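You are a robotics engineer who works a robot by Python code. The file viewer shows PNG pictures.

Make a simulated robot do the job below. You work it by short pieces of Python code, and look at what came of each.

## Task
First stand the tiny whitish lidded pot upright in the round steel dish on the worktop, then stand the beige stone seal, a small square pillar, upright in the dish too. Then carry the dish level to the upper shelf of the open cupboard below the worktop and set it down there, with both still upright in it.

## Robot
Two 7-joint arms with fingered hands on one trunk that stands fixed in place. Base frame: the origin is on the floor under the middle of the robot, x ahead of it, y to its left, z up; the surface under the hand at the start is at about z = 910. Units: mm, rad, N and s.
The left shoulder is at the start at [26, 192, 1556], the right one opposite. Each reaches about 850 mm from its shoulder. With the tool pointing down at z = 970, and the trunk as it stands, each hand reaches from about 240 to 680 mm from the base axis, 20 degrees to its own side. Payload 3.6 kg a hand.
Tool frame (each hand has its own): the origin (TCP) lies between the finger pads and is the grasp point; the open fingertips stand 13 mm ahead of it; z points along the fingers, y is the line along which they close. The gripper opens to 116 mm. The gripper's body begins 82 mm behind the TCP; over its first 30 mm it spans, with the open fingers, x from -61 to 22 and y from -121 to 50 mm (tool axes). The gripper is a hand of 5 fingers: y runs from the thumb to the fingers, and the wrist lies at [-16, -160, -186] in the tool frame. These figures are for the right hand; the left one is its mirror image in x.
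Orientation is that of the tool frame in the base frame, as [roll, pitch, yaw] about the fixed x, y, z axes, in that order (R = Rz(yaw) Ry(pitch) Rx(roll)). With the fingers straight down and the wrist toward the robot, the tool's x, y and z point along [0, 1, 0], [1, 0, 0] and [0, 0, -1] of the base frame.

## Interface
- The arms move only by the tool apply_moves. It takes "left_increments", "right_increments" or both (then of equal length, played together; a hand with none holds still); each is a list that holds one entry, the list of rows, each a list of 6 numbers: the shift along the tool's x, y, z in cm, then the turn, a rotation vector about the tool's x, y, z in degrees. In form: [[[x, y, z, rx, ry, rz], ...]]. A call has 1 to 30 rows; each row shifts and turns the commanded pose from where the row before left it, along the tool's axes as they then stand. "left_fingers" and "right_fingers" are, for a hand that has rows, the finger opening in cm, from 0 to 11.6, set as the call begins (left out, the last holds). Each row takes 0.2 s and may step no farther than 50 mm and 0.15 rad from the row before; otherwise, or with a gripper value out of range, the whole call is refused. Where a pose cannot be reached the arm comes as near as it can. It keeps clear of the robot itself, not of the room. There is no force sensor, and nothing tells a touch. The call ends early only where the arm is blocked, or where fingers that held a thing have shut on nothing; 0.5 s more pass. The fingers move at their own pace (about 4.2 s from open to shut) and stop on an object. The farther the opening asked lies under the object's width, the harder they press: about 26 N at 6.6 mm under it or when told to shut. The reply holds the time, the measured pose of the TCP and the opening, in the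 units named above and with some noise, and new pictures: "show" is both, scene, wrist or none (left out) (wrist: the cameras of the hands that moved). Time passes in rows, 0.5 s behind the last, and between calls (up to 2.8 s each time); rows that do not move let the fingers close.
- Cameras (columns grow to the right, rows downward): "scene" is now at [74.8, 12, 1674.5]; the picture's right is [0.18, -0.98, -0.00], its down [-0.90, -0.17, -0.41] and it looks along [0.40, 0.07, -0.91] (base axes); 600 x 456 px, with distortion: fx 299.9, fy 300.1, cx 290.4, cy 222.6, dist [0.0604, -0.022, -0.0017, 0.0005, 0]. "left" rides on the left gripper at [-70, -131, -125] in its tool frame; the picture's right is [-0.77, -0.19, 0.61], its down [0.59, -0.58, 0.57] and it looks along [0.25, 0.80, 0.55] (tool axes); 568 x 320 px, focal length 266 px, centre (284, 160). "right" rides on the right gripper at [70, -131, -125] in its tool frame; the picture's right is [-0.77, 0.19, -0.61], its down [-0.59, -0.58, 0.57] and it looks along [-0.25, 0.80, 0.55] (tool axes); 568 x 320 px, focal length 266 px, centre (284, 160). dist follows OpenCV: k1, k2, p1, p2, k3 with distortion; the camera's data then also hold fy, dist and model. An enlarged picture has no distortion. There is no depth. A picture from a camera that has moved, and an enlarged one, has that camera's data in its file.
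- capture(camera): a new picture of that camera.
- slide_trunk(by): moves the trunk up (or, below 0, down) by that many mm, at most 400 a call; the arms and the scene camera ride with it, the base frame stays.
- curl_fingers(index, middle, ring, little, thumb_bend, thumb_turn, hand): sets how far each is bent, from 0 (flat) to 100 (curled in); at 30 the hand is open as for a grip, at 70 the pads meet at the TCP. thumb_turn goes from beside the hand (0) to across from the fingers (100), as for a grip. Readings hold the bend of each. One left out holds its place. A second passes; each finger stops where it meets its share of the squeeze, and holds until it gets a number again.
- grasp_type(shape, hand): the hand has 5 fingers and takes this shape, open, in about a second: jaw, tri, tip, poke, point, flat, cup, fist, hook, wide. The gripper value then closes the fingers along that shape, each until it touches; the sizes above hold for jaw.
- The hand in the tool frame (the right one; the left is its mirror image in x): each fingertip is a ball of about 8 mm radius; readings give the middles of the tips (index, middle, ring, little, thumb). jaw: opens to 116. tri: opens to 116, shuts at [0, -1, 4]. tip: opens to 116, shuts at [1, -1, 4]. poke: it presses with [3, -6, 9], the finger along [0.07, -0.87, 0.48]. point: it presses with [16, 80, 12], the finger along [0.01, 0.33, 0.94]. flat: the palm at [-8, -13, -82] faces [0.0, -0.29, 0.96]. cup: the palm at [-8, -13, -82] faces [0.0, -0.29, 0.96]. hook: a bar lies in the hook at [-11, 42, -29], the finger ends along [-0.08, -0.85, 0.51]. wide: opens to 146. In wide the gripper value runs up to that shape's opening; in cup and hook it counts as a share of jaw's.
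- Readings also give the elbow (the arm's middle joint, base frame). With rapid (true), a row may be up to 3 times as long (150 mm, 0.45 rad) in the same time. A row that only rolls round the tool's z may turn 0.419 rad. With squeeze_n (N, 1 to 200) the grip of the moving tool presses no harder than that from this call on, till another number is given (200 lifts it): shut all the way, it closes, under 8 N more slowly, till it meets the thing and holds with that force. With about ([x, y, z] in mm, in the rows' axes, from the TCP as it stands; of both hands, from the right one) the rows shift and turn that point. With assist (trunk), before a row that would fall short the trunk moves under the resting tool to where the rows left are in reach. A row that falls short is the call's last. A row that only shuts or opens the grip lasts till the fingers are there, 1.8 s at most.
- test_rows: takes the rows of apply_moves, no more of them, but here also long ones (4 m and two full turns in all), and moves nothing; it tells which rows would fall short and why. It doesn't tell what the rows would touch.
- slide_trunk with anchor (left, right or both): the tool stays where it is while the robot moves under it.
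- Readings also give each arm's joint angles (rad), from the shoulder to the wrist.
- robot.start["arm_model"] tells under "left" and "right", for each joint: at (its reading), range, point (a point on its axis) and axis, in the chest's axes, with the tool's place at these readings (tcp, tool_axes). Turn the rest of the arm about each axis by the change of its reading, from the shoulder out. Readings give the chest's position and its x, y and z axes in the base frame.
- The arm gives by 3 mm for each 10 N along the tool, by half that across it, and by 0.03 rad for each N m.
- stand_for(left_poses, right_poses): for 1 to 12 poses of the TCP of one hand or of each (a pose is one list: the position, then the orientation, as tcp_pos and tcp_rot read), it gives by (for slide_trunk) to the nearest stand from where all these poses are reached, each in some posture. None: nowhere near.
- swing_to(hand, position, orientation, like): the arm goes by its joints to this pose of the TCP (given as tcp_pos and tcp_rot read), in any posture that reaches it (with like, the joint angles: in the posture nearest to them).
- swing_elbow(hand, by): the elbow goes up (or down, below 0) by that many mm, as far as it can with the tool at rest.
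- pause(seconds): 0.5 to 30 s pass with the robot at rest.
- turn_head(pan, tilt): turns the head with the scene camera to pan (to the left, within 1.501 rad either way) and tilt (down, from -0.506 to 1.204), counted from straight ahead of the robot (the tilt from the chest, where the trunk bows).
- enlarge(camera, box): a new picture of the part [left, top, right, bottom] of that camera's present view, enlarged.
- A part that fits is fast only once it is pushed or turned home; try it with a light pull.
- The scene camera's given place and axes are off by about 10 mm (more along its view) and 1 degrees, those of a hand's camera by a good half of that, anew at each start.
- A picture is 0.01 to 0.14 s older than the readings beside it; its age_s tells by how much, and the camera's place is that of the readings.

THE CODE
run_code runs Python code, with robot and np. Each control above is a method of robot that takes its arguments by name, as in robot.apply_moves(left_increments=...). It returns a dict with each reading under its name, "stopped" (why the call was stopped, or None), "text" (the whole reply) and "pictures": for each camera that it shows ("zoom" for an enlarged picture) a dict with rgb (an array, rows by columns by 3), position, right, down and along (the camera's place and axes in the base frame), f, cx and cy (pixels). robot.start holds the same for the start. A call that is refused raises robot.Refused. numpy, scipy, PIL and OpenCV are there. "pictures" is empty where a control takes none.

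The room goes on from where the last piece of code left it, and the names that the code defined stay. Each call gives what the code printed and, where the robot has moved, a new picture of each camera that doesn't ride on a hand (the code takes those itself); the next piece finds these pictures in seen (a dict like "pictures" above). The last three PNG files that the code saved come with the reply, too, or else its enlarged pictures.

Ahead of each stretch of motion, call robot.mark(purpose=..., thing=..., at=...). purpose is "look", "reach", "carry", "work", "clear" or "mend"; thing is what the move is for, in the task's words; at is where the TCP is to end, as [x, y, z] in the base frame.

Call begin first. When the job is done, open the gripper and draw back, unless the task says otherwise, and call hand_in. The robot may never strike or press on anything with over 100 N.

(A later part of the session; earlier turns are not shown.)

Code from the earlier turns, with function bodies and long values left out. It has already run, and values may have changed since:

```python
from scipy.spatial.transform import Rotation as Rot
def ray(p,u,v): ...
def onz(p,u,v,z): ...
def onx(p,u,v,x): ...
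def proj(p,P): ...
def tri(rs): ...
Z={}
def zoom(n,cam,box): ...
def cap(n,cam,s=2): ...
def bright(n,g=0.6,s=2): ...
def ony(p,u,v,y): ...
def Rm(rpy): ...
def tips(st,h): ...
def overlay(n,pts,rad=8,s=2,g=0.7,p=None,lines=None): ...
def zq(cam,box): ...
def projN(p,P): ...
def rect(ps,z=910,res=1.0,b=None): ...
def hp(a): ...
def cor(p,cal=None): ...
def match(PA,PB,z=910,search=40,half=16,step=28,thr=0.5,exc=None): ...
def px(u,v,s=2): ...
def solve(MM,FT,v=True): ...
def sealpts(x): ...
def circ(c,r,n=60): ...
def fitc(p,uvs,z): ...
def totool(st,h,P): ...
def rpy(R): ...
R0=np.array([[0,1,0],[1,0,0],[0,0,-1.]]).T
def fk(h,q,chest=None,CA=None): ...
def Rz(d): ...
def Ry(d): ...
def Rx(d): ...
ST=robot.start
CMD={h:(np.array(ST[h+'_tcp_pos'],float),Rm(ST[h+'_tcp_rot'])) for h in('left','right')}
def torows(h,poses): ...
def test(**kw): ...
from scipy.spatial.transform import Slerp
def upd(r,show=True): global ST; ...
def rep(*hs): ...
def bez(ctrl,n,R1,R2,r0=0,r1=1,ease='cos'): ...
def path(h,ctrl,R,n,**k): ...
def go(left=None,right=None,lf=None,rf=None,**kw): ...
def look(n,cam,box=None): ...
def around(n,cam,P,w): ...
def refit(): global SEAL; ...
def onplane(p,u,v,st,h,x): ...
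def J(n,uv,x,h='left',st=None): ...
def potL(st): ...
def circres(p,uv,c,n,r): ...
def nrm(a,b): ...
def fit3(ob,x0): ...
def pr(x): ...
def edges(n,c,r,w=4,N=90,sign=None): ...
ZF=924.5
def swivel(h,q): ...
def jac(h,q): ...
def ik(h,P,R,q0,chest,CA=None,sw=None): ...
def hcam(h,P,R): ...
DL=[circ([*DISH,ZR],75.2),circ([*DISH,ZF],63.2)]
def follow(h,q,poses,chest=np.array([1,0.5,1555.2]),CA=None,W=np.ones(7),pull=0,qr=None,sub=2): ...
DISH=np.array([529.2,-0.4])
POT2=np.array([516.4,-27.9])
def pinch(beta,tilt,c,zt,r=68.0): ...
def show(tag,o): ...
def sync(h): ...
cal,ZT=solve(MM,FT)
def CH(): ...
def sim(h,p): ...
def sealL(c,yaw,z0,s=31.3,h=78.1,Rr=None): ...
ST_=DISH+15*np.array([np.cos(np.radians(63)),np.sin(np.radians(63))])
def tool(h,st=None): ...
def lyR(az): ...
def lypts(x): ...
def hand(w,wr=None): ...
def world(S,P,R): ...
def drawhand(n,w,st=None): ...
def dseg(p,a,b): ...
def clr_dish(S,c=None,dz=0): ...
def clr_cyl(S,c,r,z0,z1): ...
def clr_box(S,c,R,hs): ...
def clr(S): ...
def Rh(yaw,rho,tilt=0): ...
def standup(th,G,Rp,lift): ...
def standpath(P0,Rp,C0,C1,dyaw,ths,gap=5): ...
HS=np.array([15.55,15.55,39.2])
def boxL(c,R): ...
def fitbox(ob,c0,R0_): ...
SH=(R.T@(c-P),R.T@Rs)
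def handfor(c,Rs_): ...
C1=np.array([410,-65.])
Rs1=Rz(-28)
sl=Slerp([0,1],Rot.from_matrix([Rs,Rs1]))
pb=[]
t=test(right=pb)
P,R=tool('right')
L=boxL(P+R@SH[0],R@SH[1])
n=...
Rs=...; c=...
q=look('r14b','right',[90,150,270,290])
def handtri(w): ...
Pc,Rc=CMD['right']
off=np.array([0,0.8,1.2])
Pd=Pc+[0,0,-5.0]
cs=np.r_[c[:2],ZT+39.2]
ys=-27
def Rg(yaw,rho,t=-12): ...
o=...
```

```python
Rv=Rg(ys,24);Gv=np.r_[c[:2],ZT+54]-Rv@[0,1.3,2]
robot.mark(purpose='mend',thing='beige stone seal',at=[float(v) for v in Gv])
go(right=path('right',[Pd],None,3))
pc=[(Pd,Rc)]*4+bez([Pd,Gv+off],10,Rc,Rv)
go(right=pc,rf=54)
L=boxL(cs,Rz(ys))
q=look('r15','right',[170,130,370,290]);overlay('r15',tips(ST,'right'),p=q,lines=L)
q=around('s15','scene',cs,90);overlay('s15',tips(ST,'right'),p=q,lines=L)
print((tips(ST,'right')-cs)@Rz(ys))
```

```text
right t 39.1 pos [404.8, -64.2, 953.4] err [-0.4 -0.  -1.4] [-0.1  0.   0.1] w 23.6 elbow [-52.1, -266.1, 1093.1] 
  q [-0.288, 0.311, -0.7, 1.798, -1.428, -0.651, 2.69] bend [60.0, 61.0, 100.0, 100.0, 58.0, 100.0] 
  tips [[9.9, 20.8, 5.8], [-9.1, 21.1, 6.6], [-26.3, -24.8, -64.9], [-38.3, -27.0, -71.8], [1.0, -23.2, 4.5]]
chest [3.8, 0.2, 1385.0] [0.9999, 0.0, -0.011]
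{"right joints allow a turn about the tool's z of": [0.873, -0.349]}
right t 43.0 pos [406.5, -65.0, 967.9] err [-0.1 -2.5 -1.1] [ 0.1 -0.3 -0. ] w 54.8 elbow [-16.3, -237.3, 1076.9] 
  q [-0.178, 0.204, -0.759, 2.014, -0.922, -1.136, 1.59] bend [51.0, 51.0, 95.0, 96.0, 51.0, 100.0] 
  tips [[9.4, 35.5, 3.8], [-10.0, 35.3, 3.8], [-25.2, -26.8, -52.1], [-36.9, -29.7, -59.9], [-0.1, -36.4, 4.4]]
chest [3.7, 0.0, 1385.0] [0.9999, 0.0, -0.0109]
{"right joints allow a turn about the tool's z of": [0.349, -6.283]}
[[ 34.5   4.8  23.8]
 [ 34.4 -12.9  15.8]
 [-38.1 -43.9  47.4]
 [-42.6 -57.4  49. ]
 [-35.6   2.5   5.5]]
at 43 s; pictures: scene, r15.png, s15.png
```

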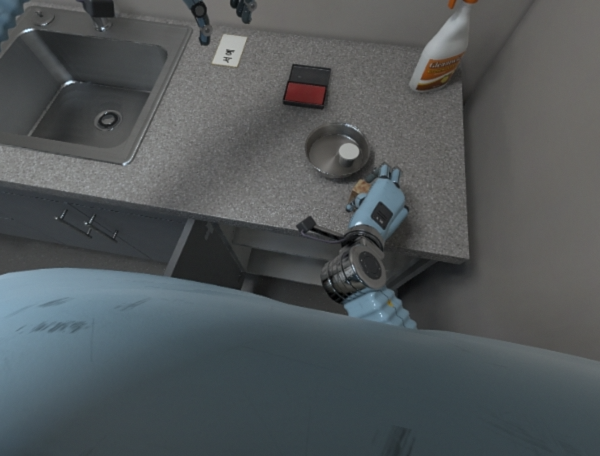

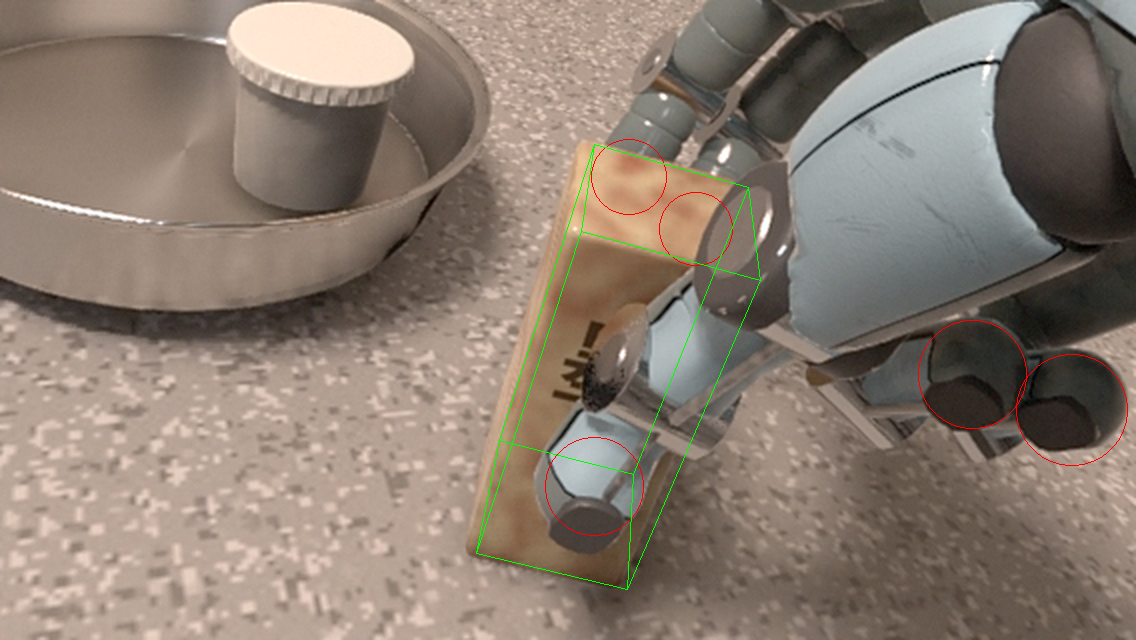

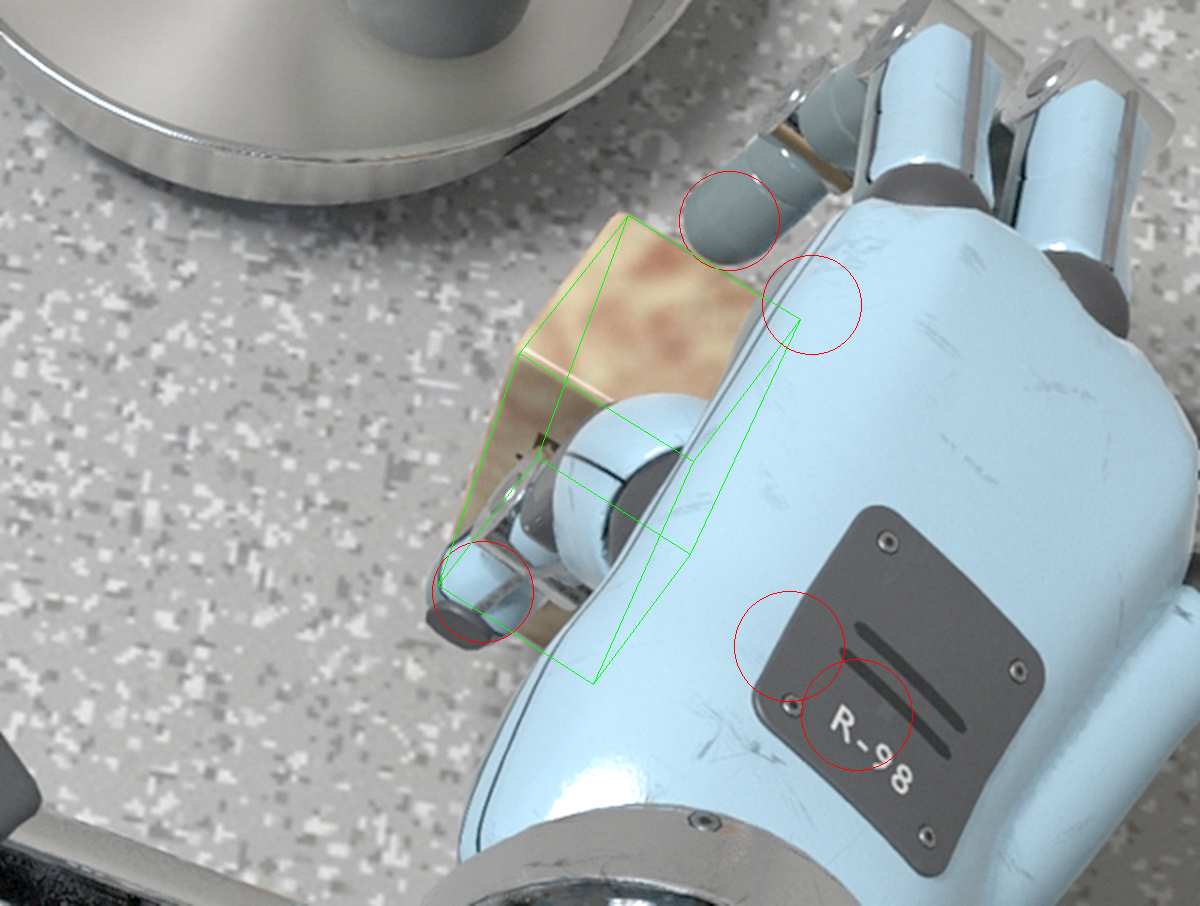

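```python
cs=cs+Rz(ys)@[0,1.2,0]
Pq=CMD['right'][0]+Rz(ys)@[0.8,3.8,-1]
go(right=path('right',[Pq],None,2)+[(Pq,Rv)]*6,rf=0)
L=boxL(cs,Rz(ys))
q=look('r16','right',[170,130,370,290]);overlay('r16',[],p=q,lines=L)
q=around('s16','scene',cs,90);overlay('s16',[],p=q,lines=L)
print((tips(ST,'right')-cs)@Rz(ys))
```

```text
right t 45.1 pos [408.8, -61.3, 966.5] err [-0.2 -1.9 -1.5] [-0.  -0.2  0. ] w 26.6 elbow [-2.7, -243.7, 1078.1] 
  q [-0.129, 0.236, -0.803, 1.997, -0.908, -1.19, 1.637] bend [60.0, 59.0, 100.0, 100.0, 60.0, 100.0] 
  tips [[10.5, 22.3, 5.3], [-8.8, 22.9, 4.9], [-24.3, -26.4, -64.0], [-37.5, -27.5, -69.3], [0.6, -21.2, 4.2]]
chest [3.8, 0.1, 1384.9] [0.9999, -0.0001, -0.011]
{"right joints allow a turn about the tool's z of": [0.349, -6.283]}
[[ 22.3  10.7  18.9]
 [ 22.9  -7.1  11.5]
 [-39.8 -44.6  57.2]
 [-42.  -58.7  56.3]
 [-20.4   4.9   7.5]]
at 45 s; pictures: scene, r16.png, s16.png
```

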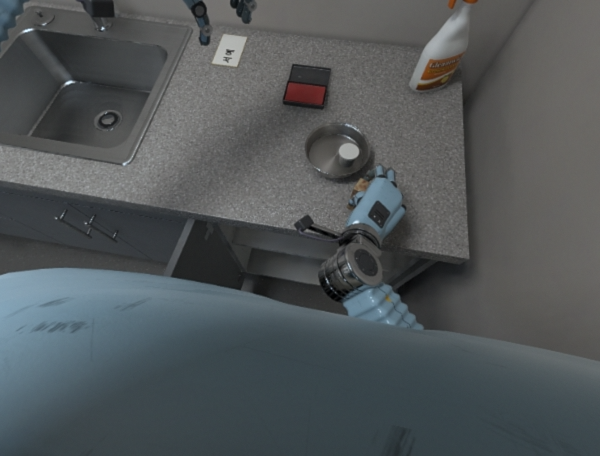

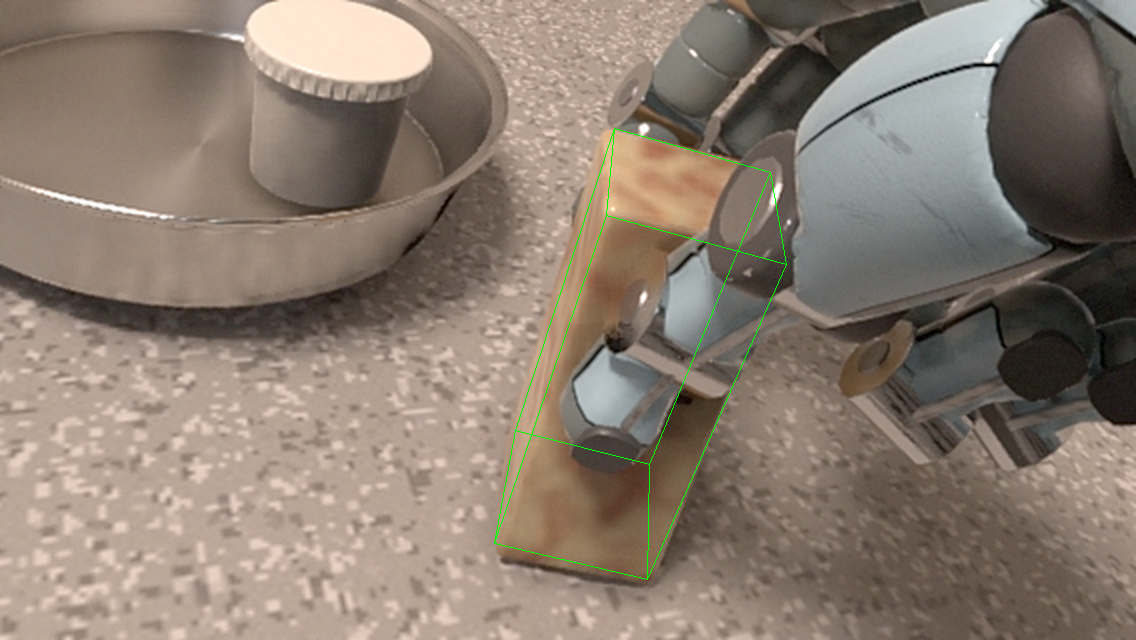

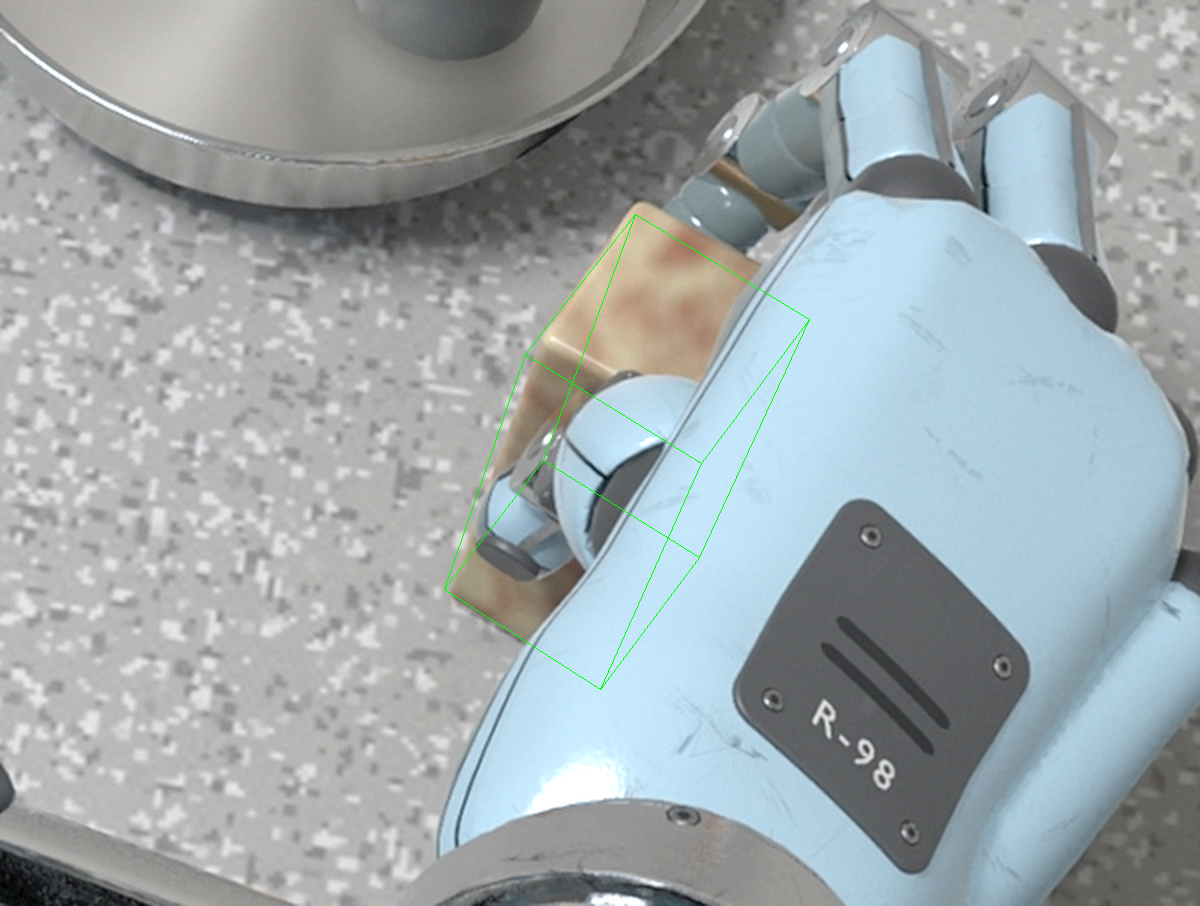

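```python
ST_=DISH+13*np.array([np.cos(np.radians(63)),np.sin(np.radians(63))])
robot.mark(purpose='carry',thing='beige stone seal',at=[float(ST_[0]),float(ST_[1]),979])
P0,R0g=tool('right');SH=(R0g.T@(cs-P0),R0g.T@Rz(ys))
go(right=path('right',[CMD['right'][0]+[0,0,12]],None,4))
P,R=tool('right');L=boxL(P+R@SH[0],R@SH[1])
q=look('r17','right',[170,130,370,290]);overlay('r17',[],p=q,lines=L)
q=around('s17','scene',cs,90);overlay('s17',[],p=q,lines=L)
q=look('l17','left',[490,80,568,180]);overlay('l17',[],p=q,lines=L)
```

```text
right t 46.2 pos [408.4, -62.1, 978.9] err [-0.6 -2.7 -1.1] [-0.1 -0.1  0. ] w 26.6 elbow [0.7, -247.0, 1077.6] 
  q [-0.127, 0.234, -0.796, 2.042, -0.888, -1.215, 1.592] bend [60.0, 59.0, 100.0, 100.0, 60.0, 100.0] 
  tips [[10.5, 22.3, 5.3], [-8.8, 22.9, 4.9], [-25.8, -25.1, -65.0], [-37.4, -27.6, -72.2], [0.6, -21.2, 4.2]]
chest [3.8, 0.1, 1384.9] [0.9999, 0.0001, -0.0111]
{"right joints allow a turn about the tool's z of": [0.349, -6.283]}
at 46 s; pictures: scene, r17.png, s17.png, l17.png
```

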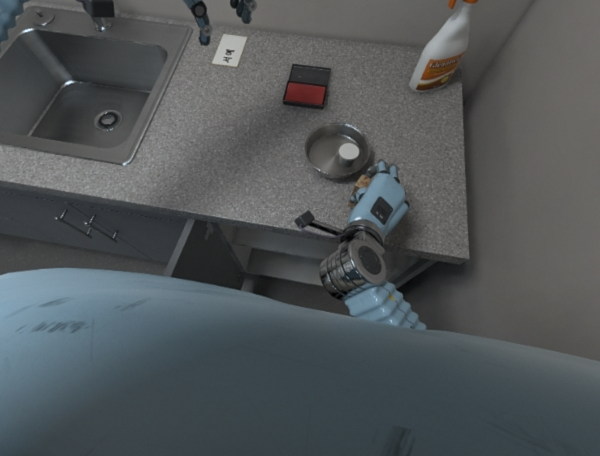

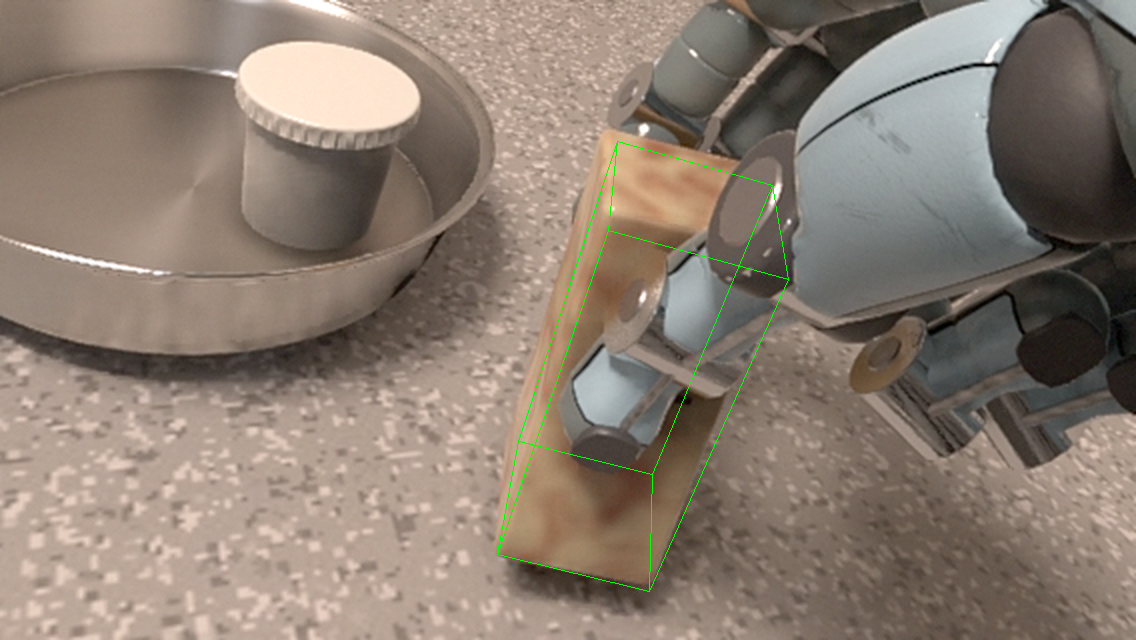

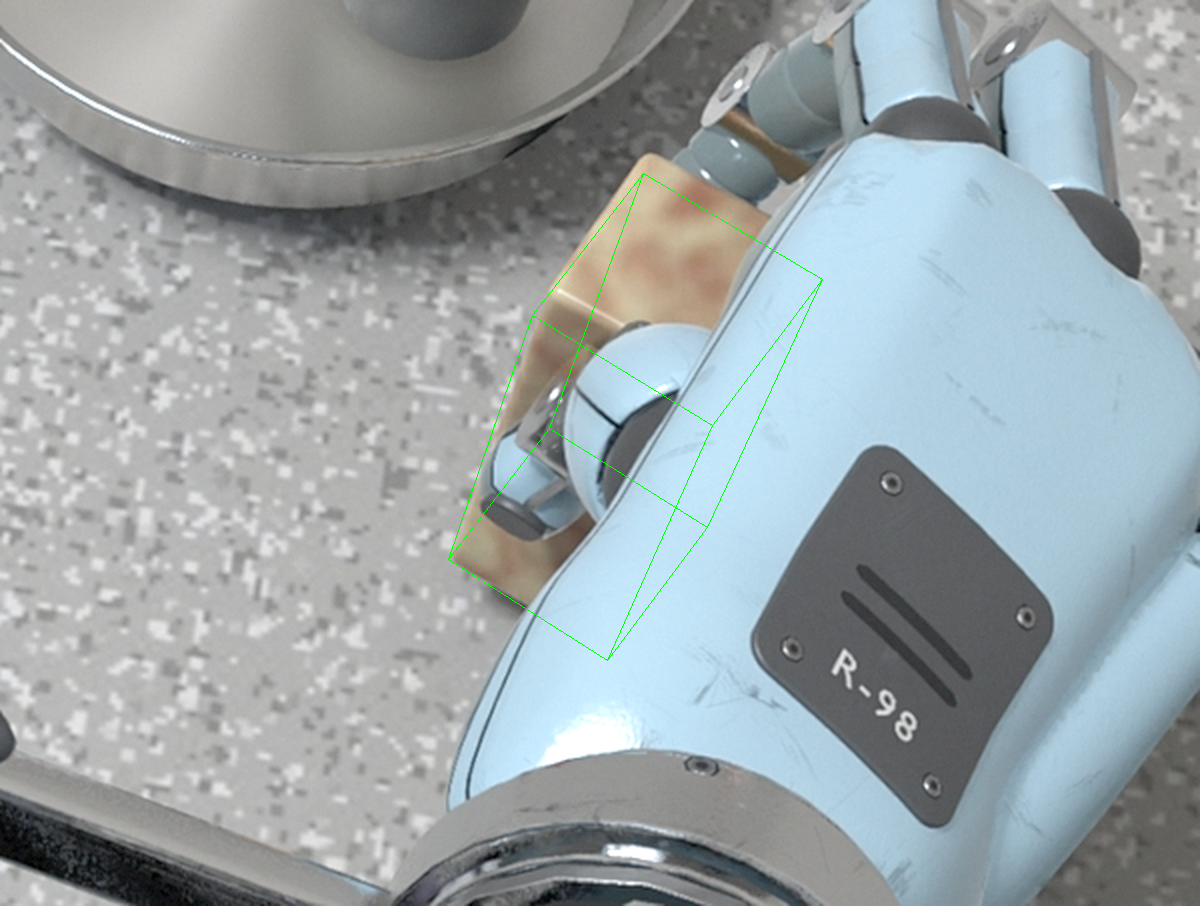

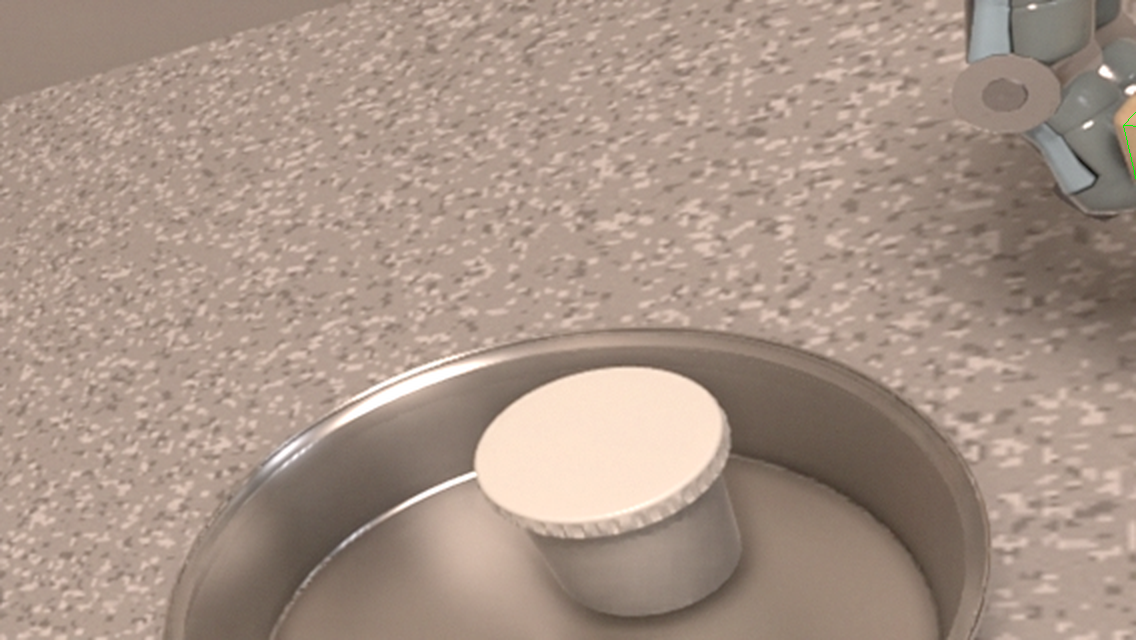

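```python
c,Rs=fitbox([('r17',(1,1,1),(606,128)),('r17',(-1,1,1),(606,213)),('r17',(-1,1,-1),(496,554)),('r17',(-1,-1,-1),(650,584)),
 ('s17',(1,1,1),(646,150)),('s17',(-1,1,1),(547,293)),('s17',(-1,1,-1),(450,557))],P+R@SH[0],R@SH[1])
print(c,Rot.from_matrix(Rs).as_euler('xyz',degrees=True),c[2]-39.2-ZT)
SH=(R.T@(c-P),R.T@Rs);off=CMD['right'][0]-P
T,RT=handfor(np.r_[ST_+[0.7,1.4],ZF+39.2+6],Rz(-26));T=T+off;P0=CMD['right'][0]
pd_=path('right',[P0+[0,0,95],[470,0,1050],T+[0,8,75],T+[0,3,70],T],RT,20,r1=.7)
def boxpts(c,R):
    g=np.linspace(-1,1,5);return np.array([[*(c+R@(HS*[a,b,z])),0] for a in g for b in g for z in np.linspace(-1,1,17) if max(abs(a),abs(b),abs(z))==1])
print(np.array([clr(boxpts(a-off+b@SH[0],b@SH[1])) for a,b in pd_]).T)
o=sim('right',pd_);show('carry',o);t=test(right=pd_);print(t['text'])
```

```text
res [ 0.1  0.9  0.3 -0.2  0.3 -0.4  0.1 -0.4 -0.1  0.2 -0.3 -0.3 -0.4  0. ]
[411.3 -63.4 963.9] [ -0.3   3.3 -24.2] 12.497544571005733
[[36.8 36.8 36.5 35.  31.8 29.9 31.3 36.9 42.  44.9 47.3 53.1 54.6 46.7
  39.3 29.2 19.2 11.9  7.5  6. ]
 [66.7 66.7 66.4 65.2 61.9 55.5 47.9 40.6 36.1 35.2 35.3 33.7 28.3 17.7
   8.4  8.   7.6  7.3  7.1  7. ]
 [13.1 17.6 24.9 34.8 46.6 59.  70.  78.  83.2 85.9 86.6 85.  79.6 67.8
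  53.8 41.4 31.5 24.2 19.8 18.3]]
carry elbow ymin -243.0 end [ 114.5 -156.8 1086.2] wrist [ 318.4   47.9 1102.7] q [0.24, -0.04, -0.72, 1.54, -0.93, -1.2, 1.67] q4 1.54 2.13 maxstep 0.08
every row is in reach
right fingertips at the last pose, as now bent (base frame): [[557.0, 13.0, 990.0], [550.0, -3.0, 982.0], [474.0, -7.0, 1025.0], [465.0, -17.0, 1025.0], [518.0, 28.0, 976.0]]
at 46 s; pictures: scene
```

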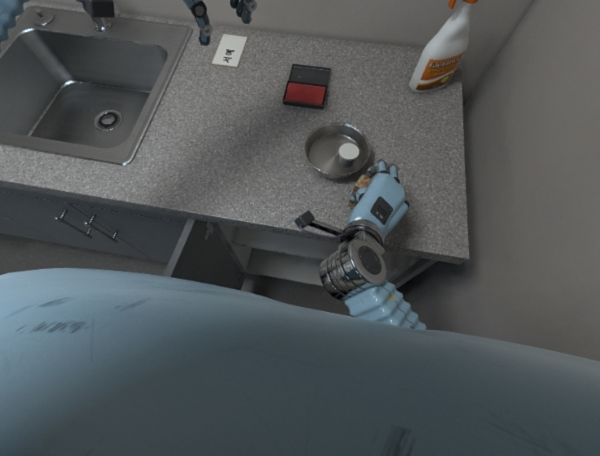

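```python
go(right=pd_)
P,R=tool('right');L=boxL(P+R@SH[0],R@SH[1])+[circ([*POT2,ZF+39],22.1)]+DL
print(P+R@SH[0],Rot.from_matrix(R@SH[1]).as_euler('xyz',degrees=True))
q=look('r18','right',[150,130,390,320]);overlay('r18',[],p=q,lines=L)
q=around('s18','scene',P-[0,0,25],90);overlay('s18',[],p=q,lines=L)
q=around('l18','left',P-[0,0,25],210);overlay('l18',[],p=q,lines=L)
```

```text
right t 50.7 pos [534.8, 16.1, 983.5] err [ 2.1 -0.9 -2. ] [ 0.2  0.2 -0. ] w 26.5 elbow [143.4, -179.8, 1093.0] 
  q [0.335, 0.061, -0.84, 1.545, -0.813, -1.306, 1.775] bend [60.0, 60.0, 100.0, 100.0, 60.0, 100.0] 
  tips [[10.5, 22.3, 5.3], [-8.8, 22.9, 4.9], [-26.3, -25.1, -65.8], [-37.4, -27.6, -72.2], [0.6, -22.4, 3.7]]
chest [4.0, 0.3, 1385.5] [0.9999, 0.0, -0.0111]
{"right joints allow a turn about the tool's z of": [0.349, -3.491]}
[538.4  14.4 968.7] [  0.1   0.3 -26. ]
at 51 s; pictures: scene, r18.png, s18.png, l18.png
```

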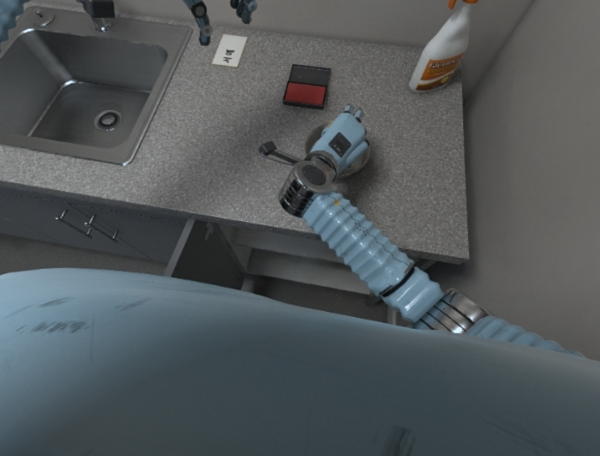

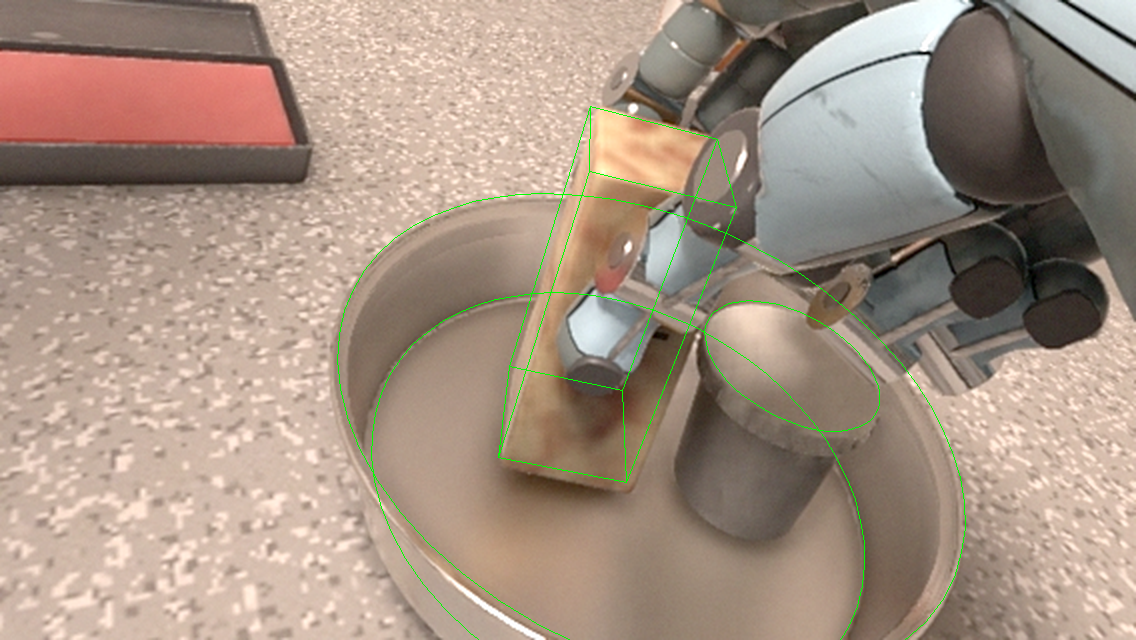

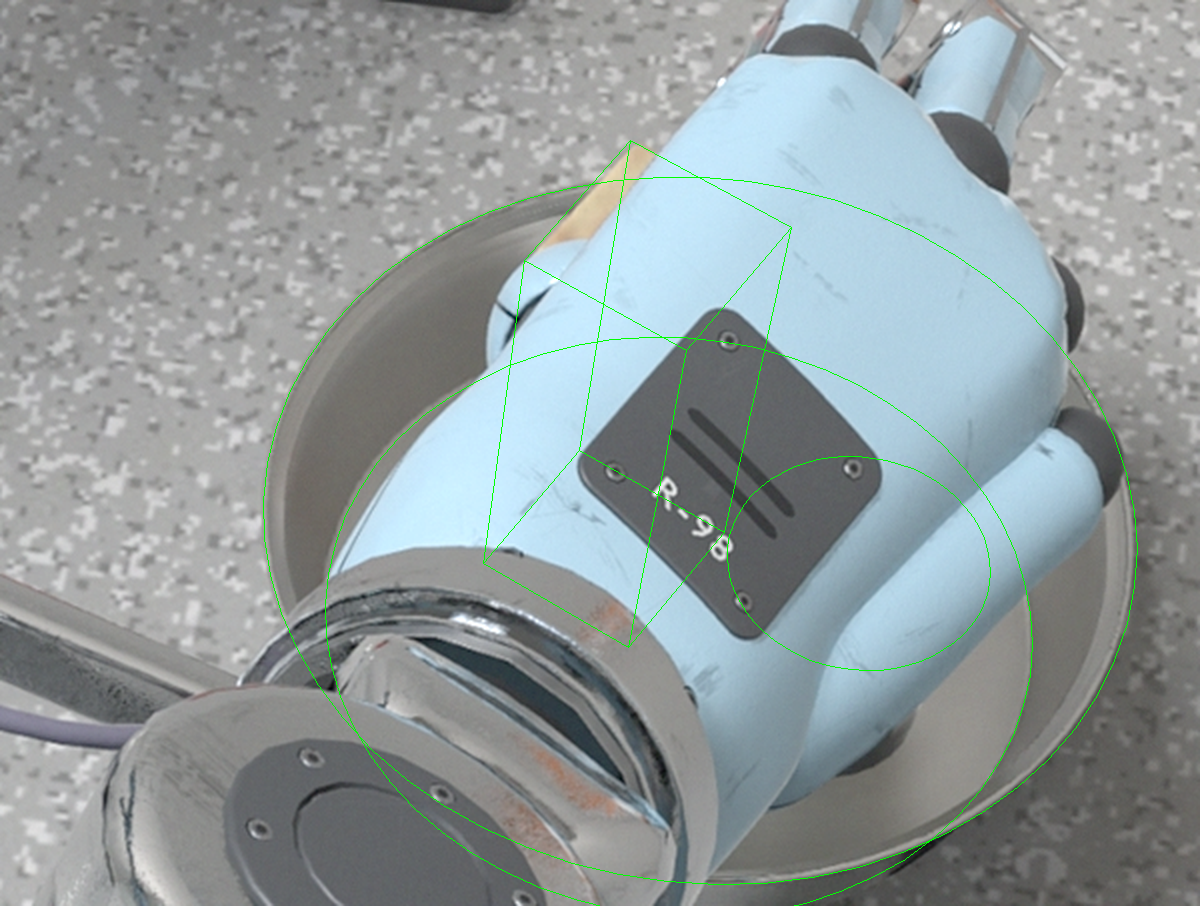

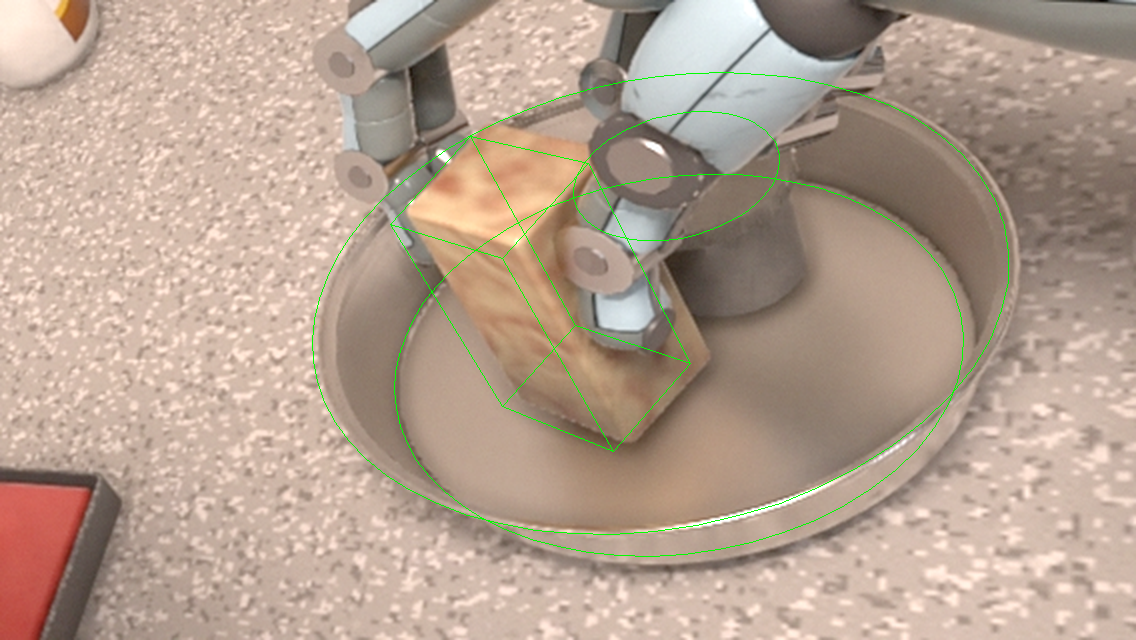

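```python
Pc,Rc=CMD['right'];Pd=Pc+[-1,-0.5,-5.2]
go(right=path('right',[Pd],None,3))
robot.mark(purpose='clear',thing='beige stone seal',at=[float(Pd[0]),float(Pd[1]),1040])
go(right=[(Pd,Rc)]*3,rf=54)
cs=np.array([537,13,ZF+39.2]);L=boxL(cs,Rz(-26))+[circ([*POT2,ZF+39],22.1)]+DL
q=look('r19','right',[150,130,390,320]);overlay('r19',[],p=q,lines=L)
q=around('l19','left',cs,210);overlay('l19',tips(ST,'right'),p=q,lines=L)
```

```text
right t 51.5 pos [532.8, 15.6, 979.8] err [ 1.1 -0.9 -0.5] [ 0.2  0.2 -0. ] w 26.5 elbow [140.3, -183.9, 1093.0] 
  q [0.33, 0.059, -0.843, 1.532, -0.82, -1.299, 1.787] bend [60.0, 60.0, 100.0, 100.0, 60.0, 100.0] 
  tips [[10.5, 22.3, 5.3], [-8.8, 22.9, 4.9], [-26.3, -25.1, -65.8], [-37.4, -27.6, -72.2], [0.6, -22.4, 3.7]]
chest [4.0, 0.3, 1385.5] [0.9999, 0.0, -0.0111]
{"right joints allow a turn about the tool's z of": [0.349, -3.316]}
right t 52.9 pos [533.0, 15.9, 979.4] err [ 1.3 -0.6 -0.9] [ 0.2  0.2 -0. ] w 54.6 elbow [141.6, -182.2, 1093.6] 
  q [0.332, 0.059, -0.843, 1.529, -0.822, -1.297, 1.789] bend [51.0, 51.0, 95.0, 96.0, 51.0, 100.0] 
  tips [[10.1, 35.5, 4.4], [-8.7, 35.3, 3.4], [-24.7, -27.3, -51.9], [-37.2, -29.1, -60.7], [0.2, -35.8, 4.8]]
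chest [3.8, 0.3, 1385.5] [0.9999, 0.0, -0.0109]
{"right joints allow a turn about the tool's z of": [0.349, -3.316]}
at 53 s; pictures: scene, r19.png, l19.png
```

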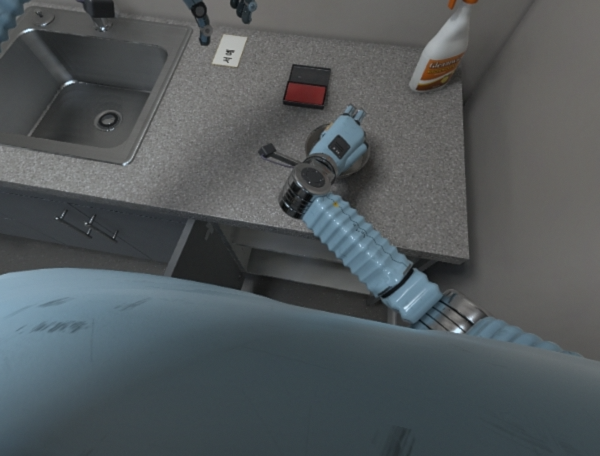

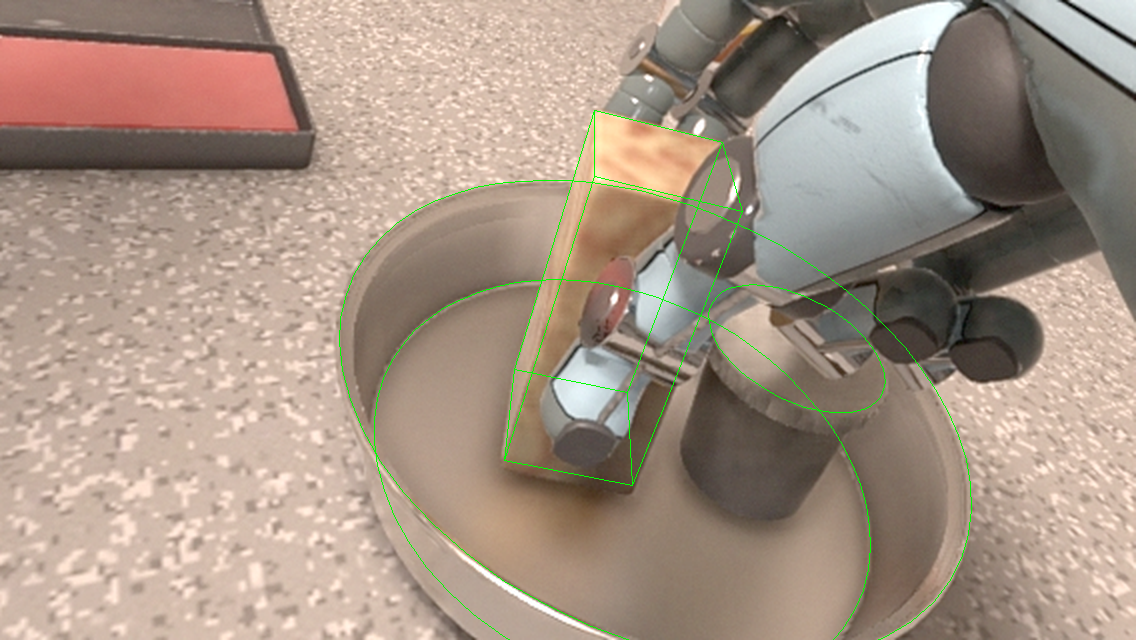

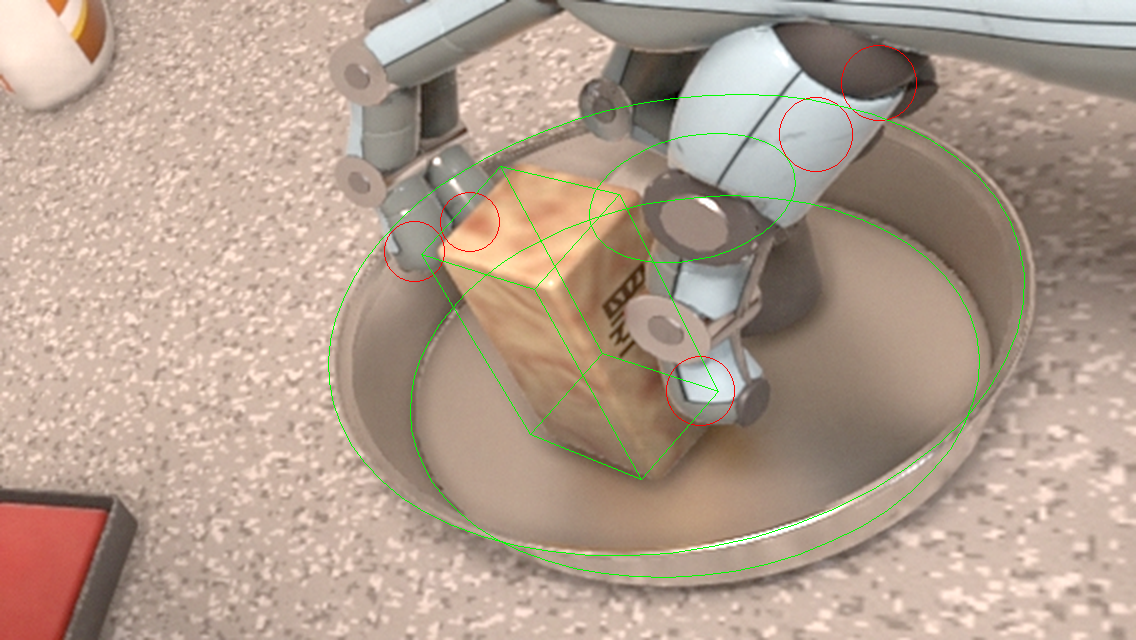

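```python
BETA=63;TILT=14
Pc,Rc=CMD['right'];OFFR=np.array([-0.5,2.5,0.])
Pg,Rpin=pinch(BETA,TILT,DISH,978,r=77)
Rmid=Slerp([0,1],Rot.from_matrix([Rc,Rpin]))(0.12).as_matrix()
P1=Pc+[2,9,56]
p1=path('right',[Pc+[0,0,40],P1],Rmid,6,r0=.45)
p2=bez([P1,P1+[12,25,12],Pg+OFFR+[3,6,75],Pg+OFFR],20,Rmid,Rpin,r1=.8)
print([round(clr_box(world(handtri(54),a-OFFR,b),cs,Rz(-26),HS),1) for a,b in p1])
print([round(clr_box(world(handtri(max(24,54-5*i)),a-OFFR,b),cs,Rz(-26),HS),1) for i,(a,b) in enumerate(p2)])
o=sim('right',p1+p2);show('prepinch',o);t=test(right=p1+p2);print(t['text']);rows=np.array(torows('right',p1+p2));print(np.linalg.norm(rows[:,3:],axis=1).max())
```

```text
[np.float64(6.5), np.float64(6.4), np.float64(7.5), np.float64(16.9), np.float64(22.3), np.float64(24.7)]
[np.float64(24.8), np.float64(23.9), np.float64(23.5), np.float64(23.7), np.float64(24.2), np.float64(25.0), np.float64(26.1), np.float64(26.7), np.float64(25.8), np.float64(23.3), np.float64(20.1), np.float64(17.3), np.float64(15.7), np.float64(15.5), np.float64(15.5), np.float64(15.4), np.float64(15.1), np.float64(14.9), np.float64(14.7), np.float64(14.7)]
prepinch elbow ymin -281.0 end [ 317.7 -225.9 1252.6] wrist [ 528.   -34.9 1197.5] q [1.05, 0.36, -1.09, 1.06, 1.3, -0.86, -0.36] q4 1.06 1.82 maxstep 0.2
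every row is in reach
right fingertips at the last pose, as now bent (base frame): [[570.0, 104.0, 964.0], [587.0, 94.0, 965.0], [580.0, 46.0, 1034.0], [590.0, 40.0, 1043.0], [547.0, 37.0, 981.0]]
8.770874242367915
at 53 s; pictures: scene
```

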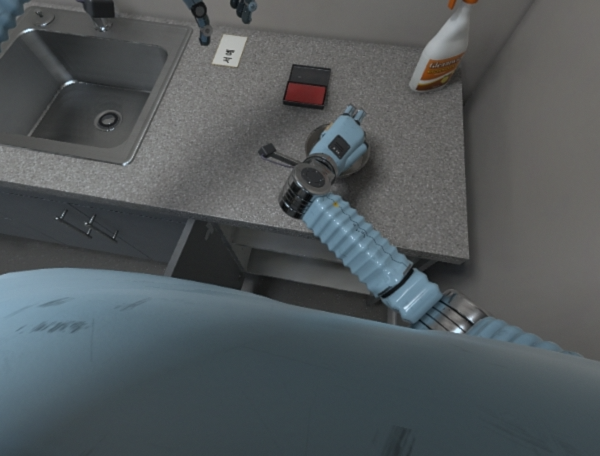

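```python
go(right=p1)
p2=bez([P1,P1+[12,25,12],Pg+OFFR+[3,6,75],Pg+OFFR],22,Rmid,Rpin,r1=.8)
Pf=pinch(BETA,TILT,DISH,937)[0]
robot.mark(purpose='reach',thing='round steel dish',at=[float(v) for v in Pf])
go(right=p2,rf=22)
q=look('r20','right',[130,130,400,320]);overlay('r20',[],p=q,lines=L)
q=around('l20','left',[545,35,975],230);overlay('l20',tips(ST,'right'),p=q,lines=L)
q=around('s20','scene',[545,30,970],100);overlay('s20',tips(ST,'right'),p=q,lines=L)
```

```text
right t 54.6 pos [534.0, 23.9, 1035.4] err [ 0.3 -1.6 -0.9] [-0.4 -0.1 -0.1] w 54.8 elbow [174.2, -219.1, 1108.8] 
  q [0.431, 0.195, -0.871, 1.768, -0.567, -1.361, 1.525] bend [51.0, 51.0, 95.0, 96.0, 51.0, 100.0] 
  tips [[10.1, 35.5, 4.4], [-8.7, 35.3, 3.4], [-25.2, -26.5, -50.8], [-37.2, -29.3, -60.0], [0.2, -35.8, 4.8]]
chest [3.7, 0.8, 1385.4] [0.9999, 0.0, -0.0109]
{"right joints allow a turn about the tool's z of": [0.698, -2.967]}
right t 59.0 pos [564.5, 68.1, 976.6] err [ 0.8 -2.6 -1.4] [ 0.  -0.1 -0.1] w 21.6 elbow [323.8, -228.6, 1258.8] 
  q [1.072, 0.38, -1.136, 1.059, 1.335, -0.826, -0.349] bend [63.0, 63.0, 95.0, 96.0, 63.0, 100.0] 
  tips [[10.7, 17.4, 4.5], [-10.0, 19.2, 4.0], [-26.4, -26.7, -51.1], [-37.2, -29.3, -60.0], [0.2, -18.9, 5.7]]
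chest [3.7, 0.8, 1385.1] [0.9999, 0.0, -0.0112]
{"right joints allow a turn about the tool's z of": [0.0, -0.349]}
at 59 s; pictures: scene, r20.png, l20.png, s20.png
```

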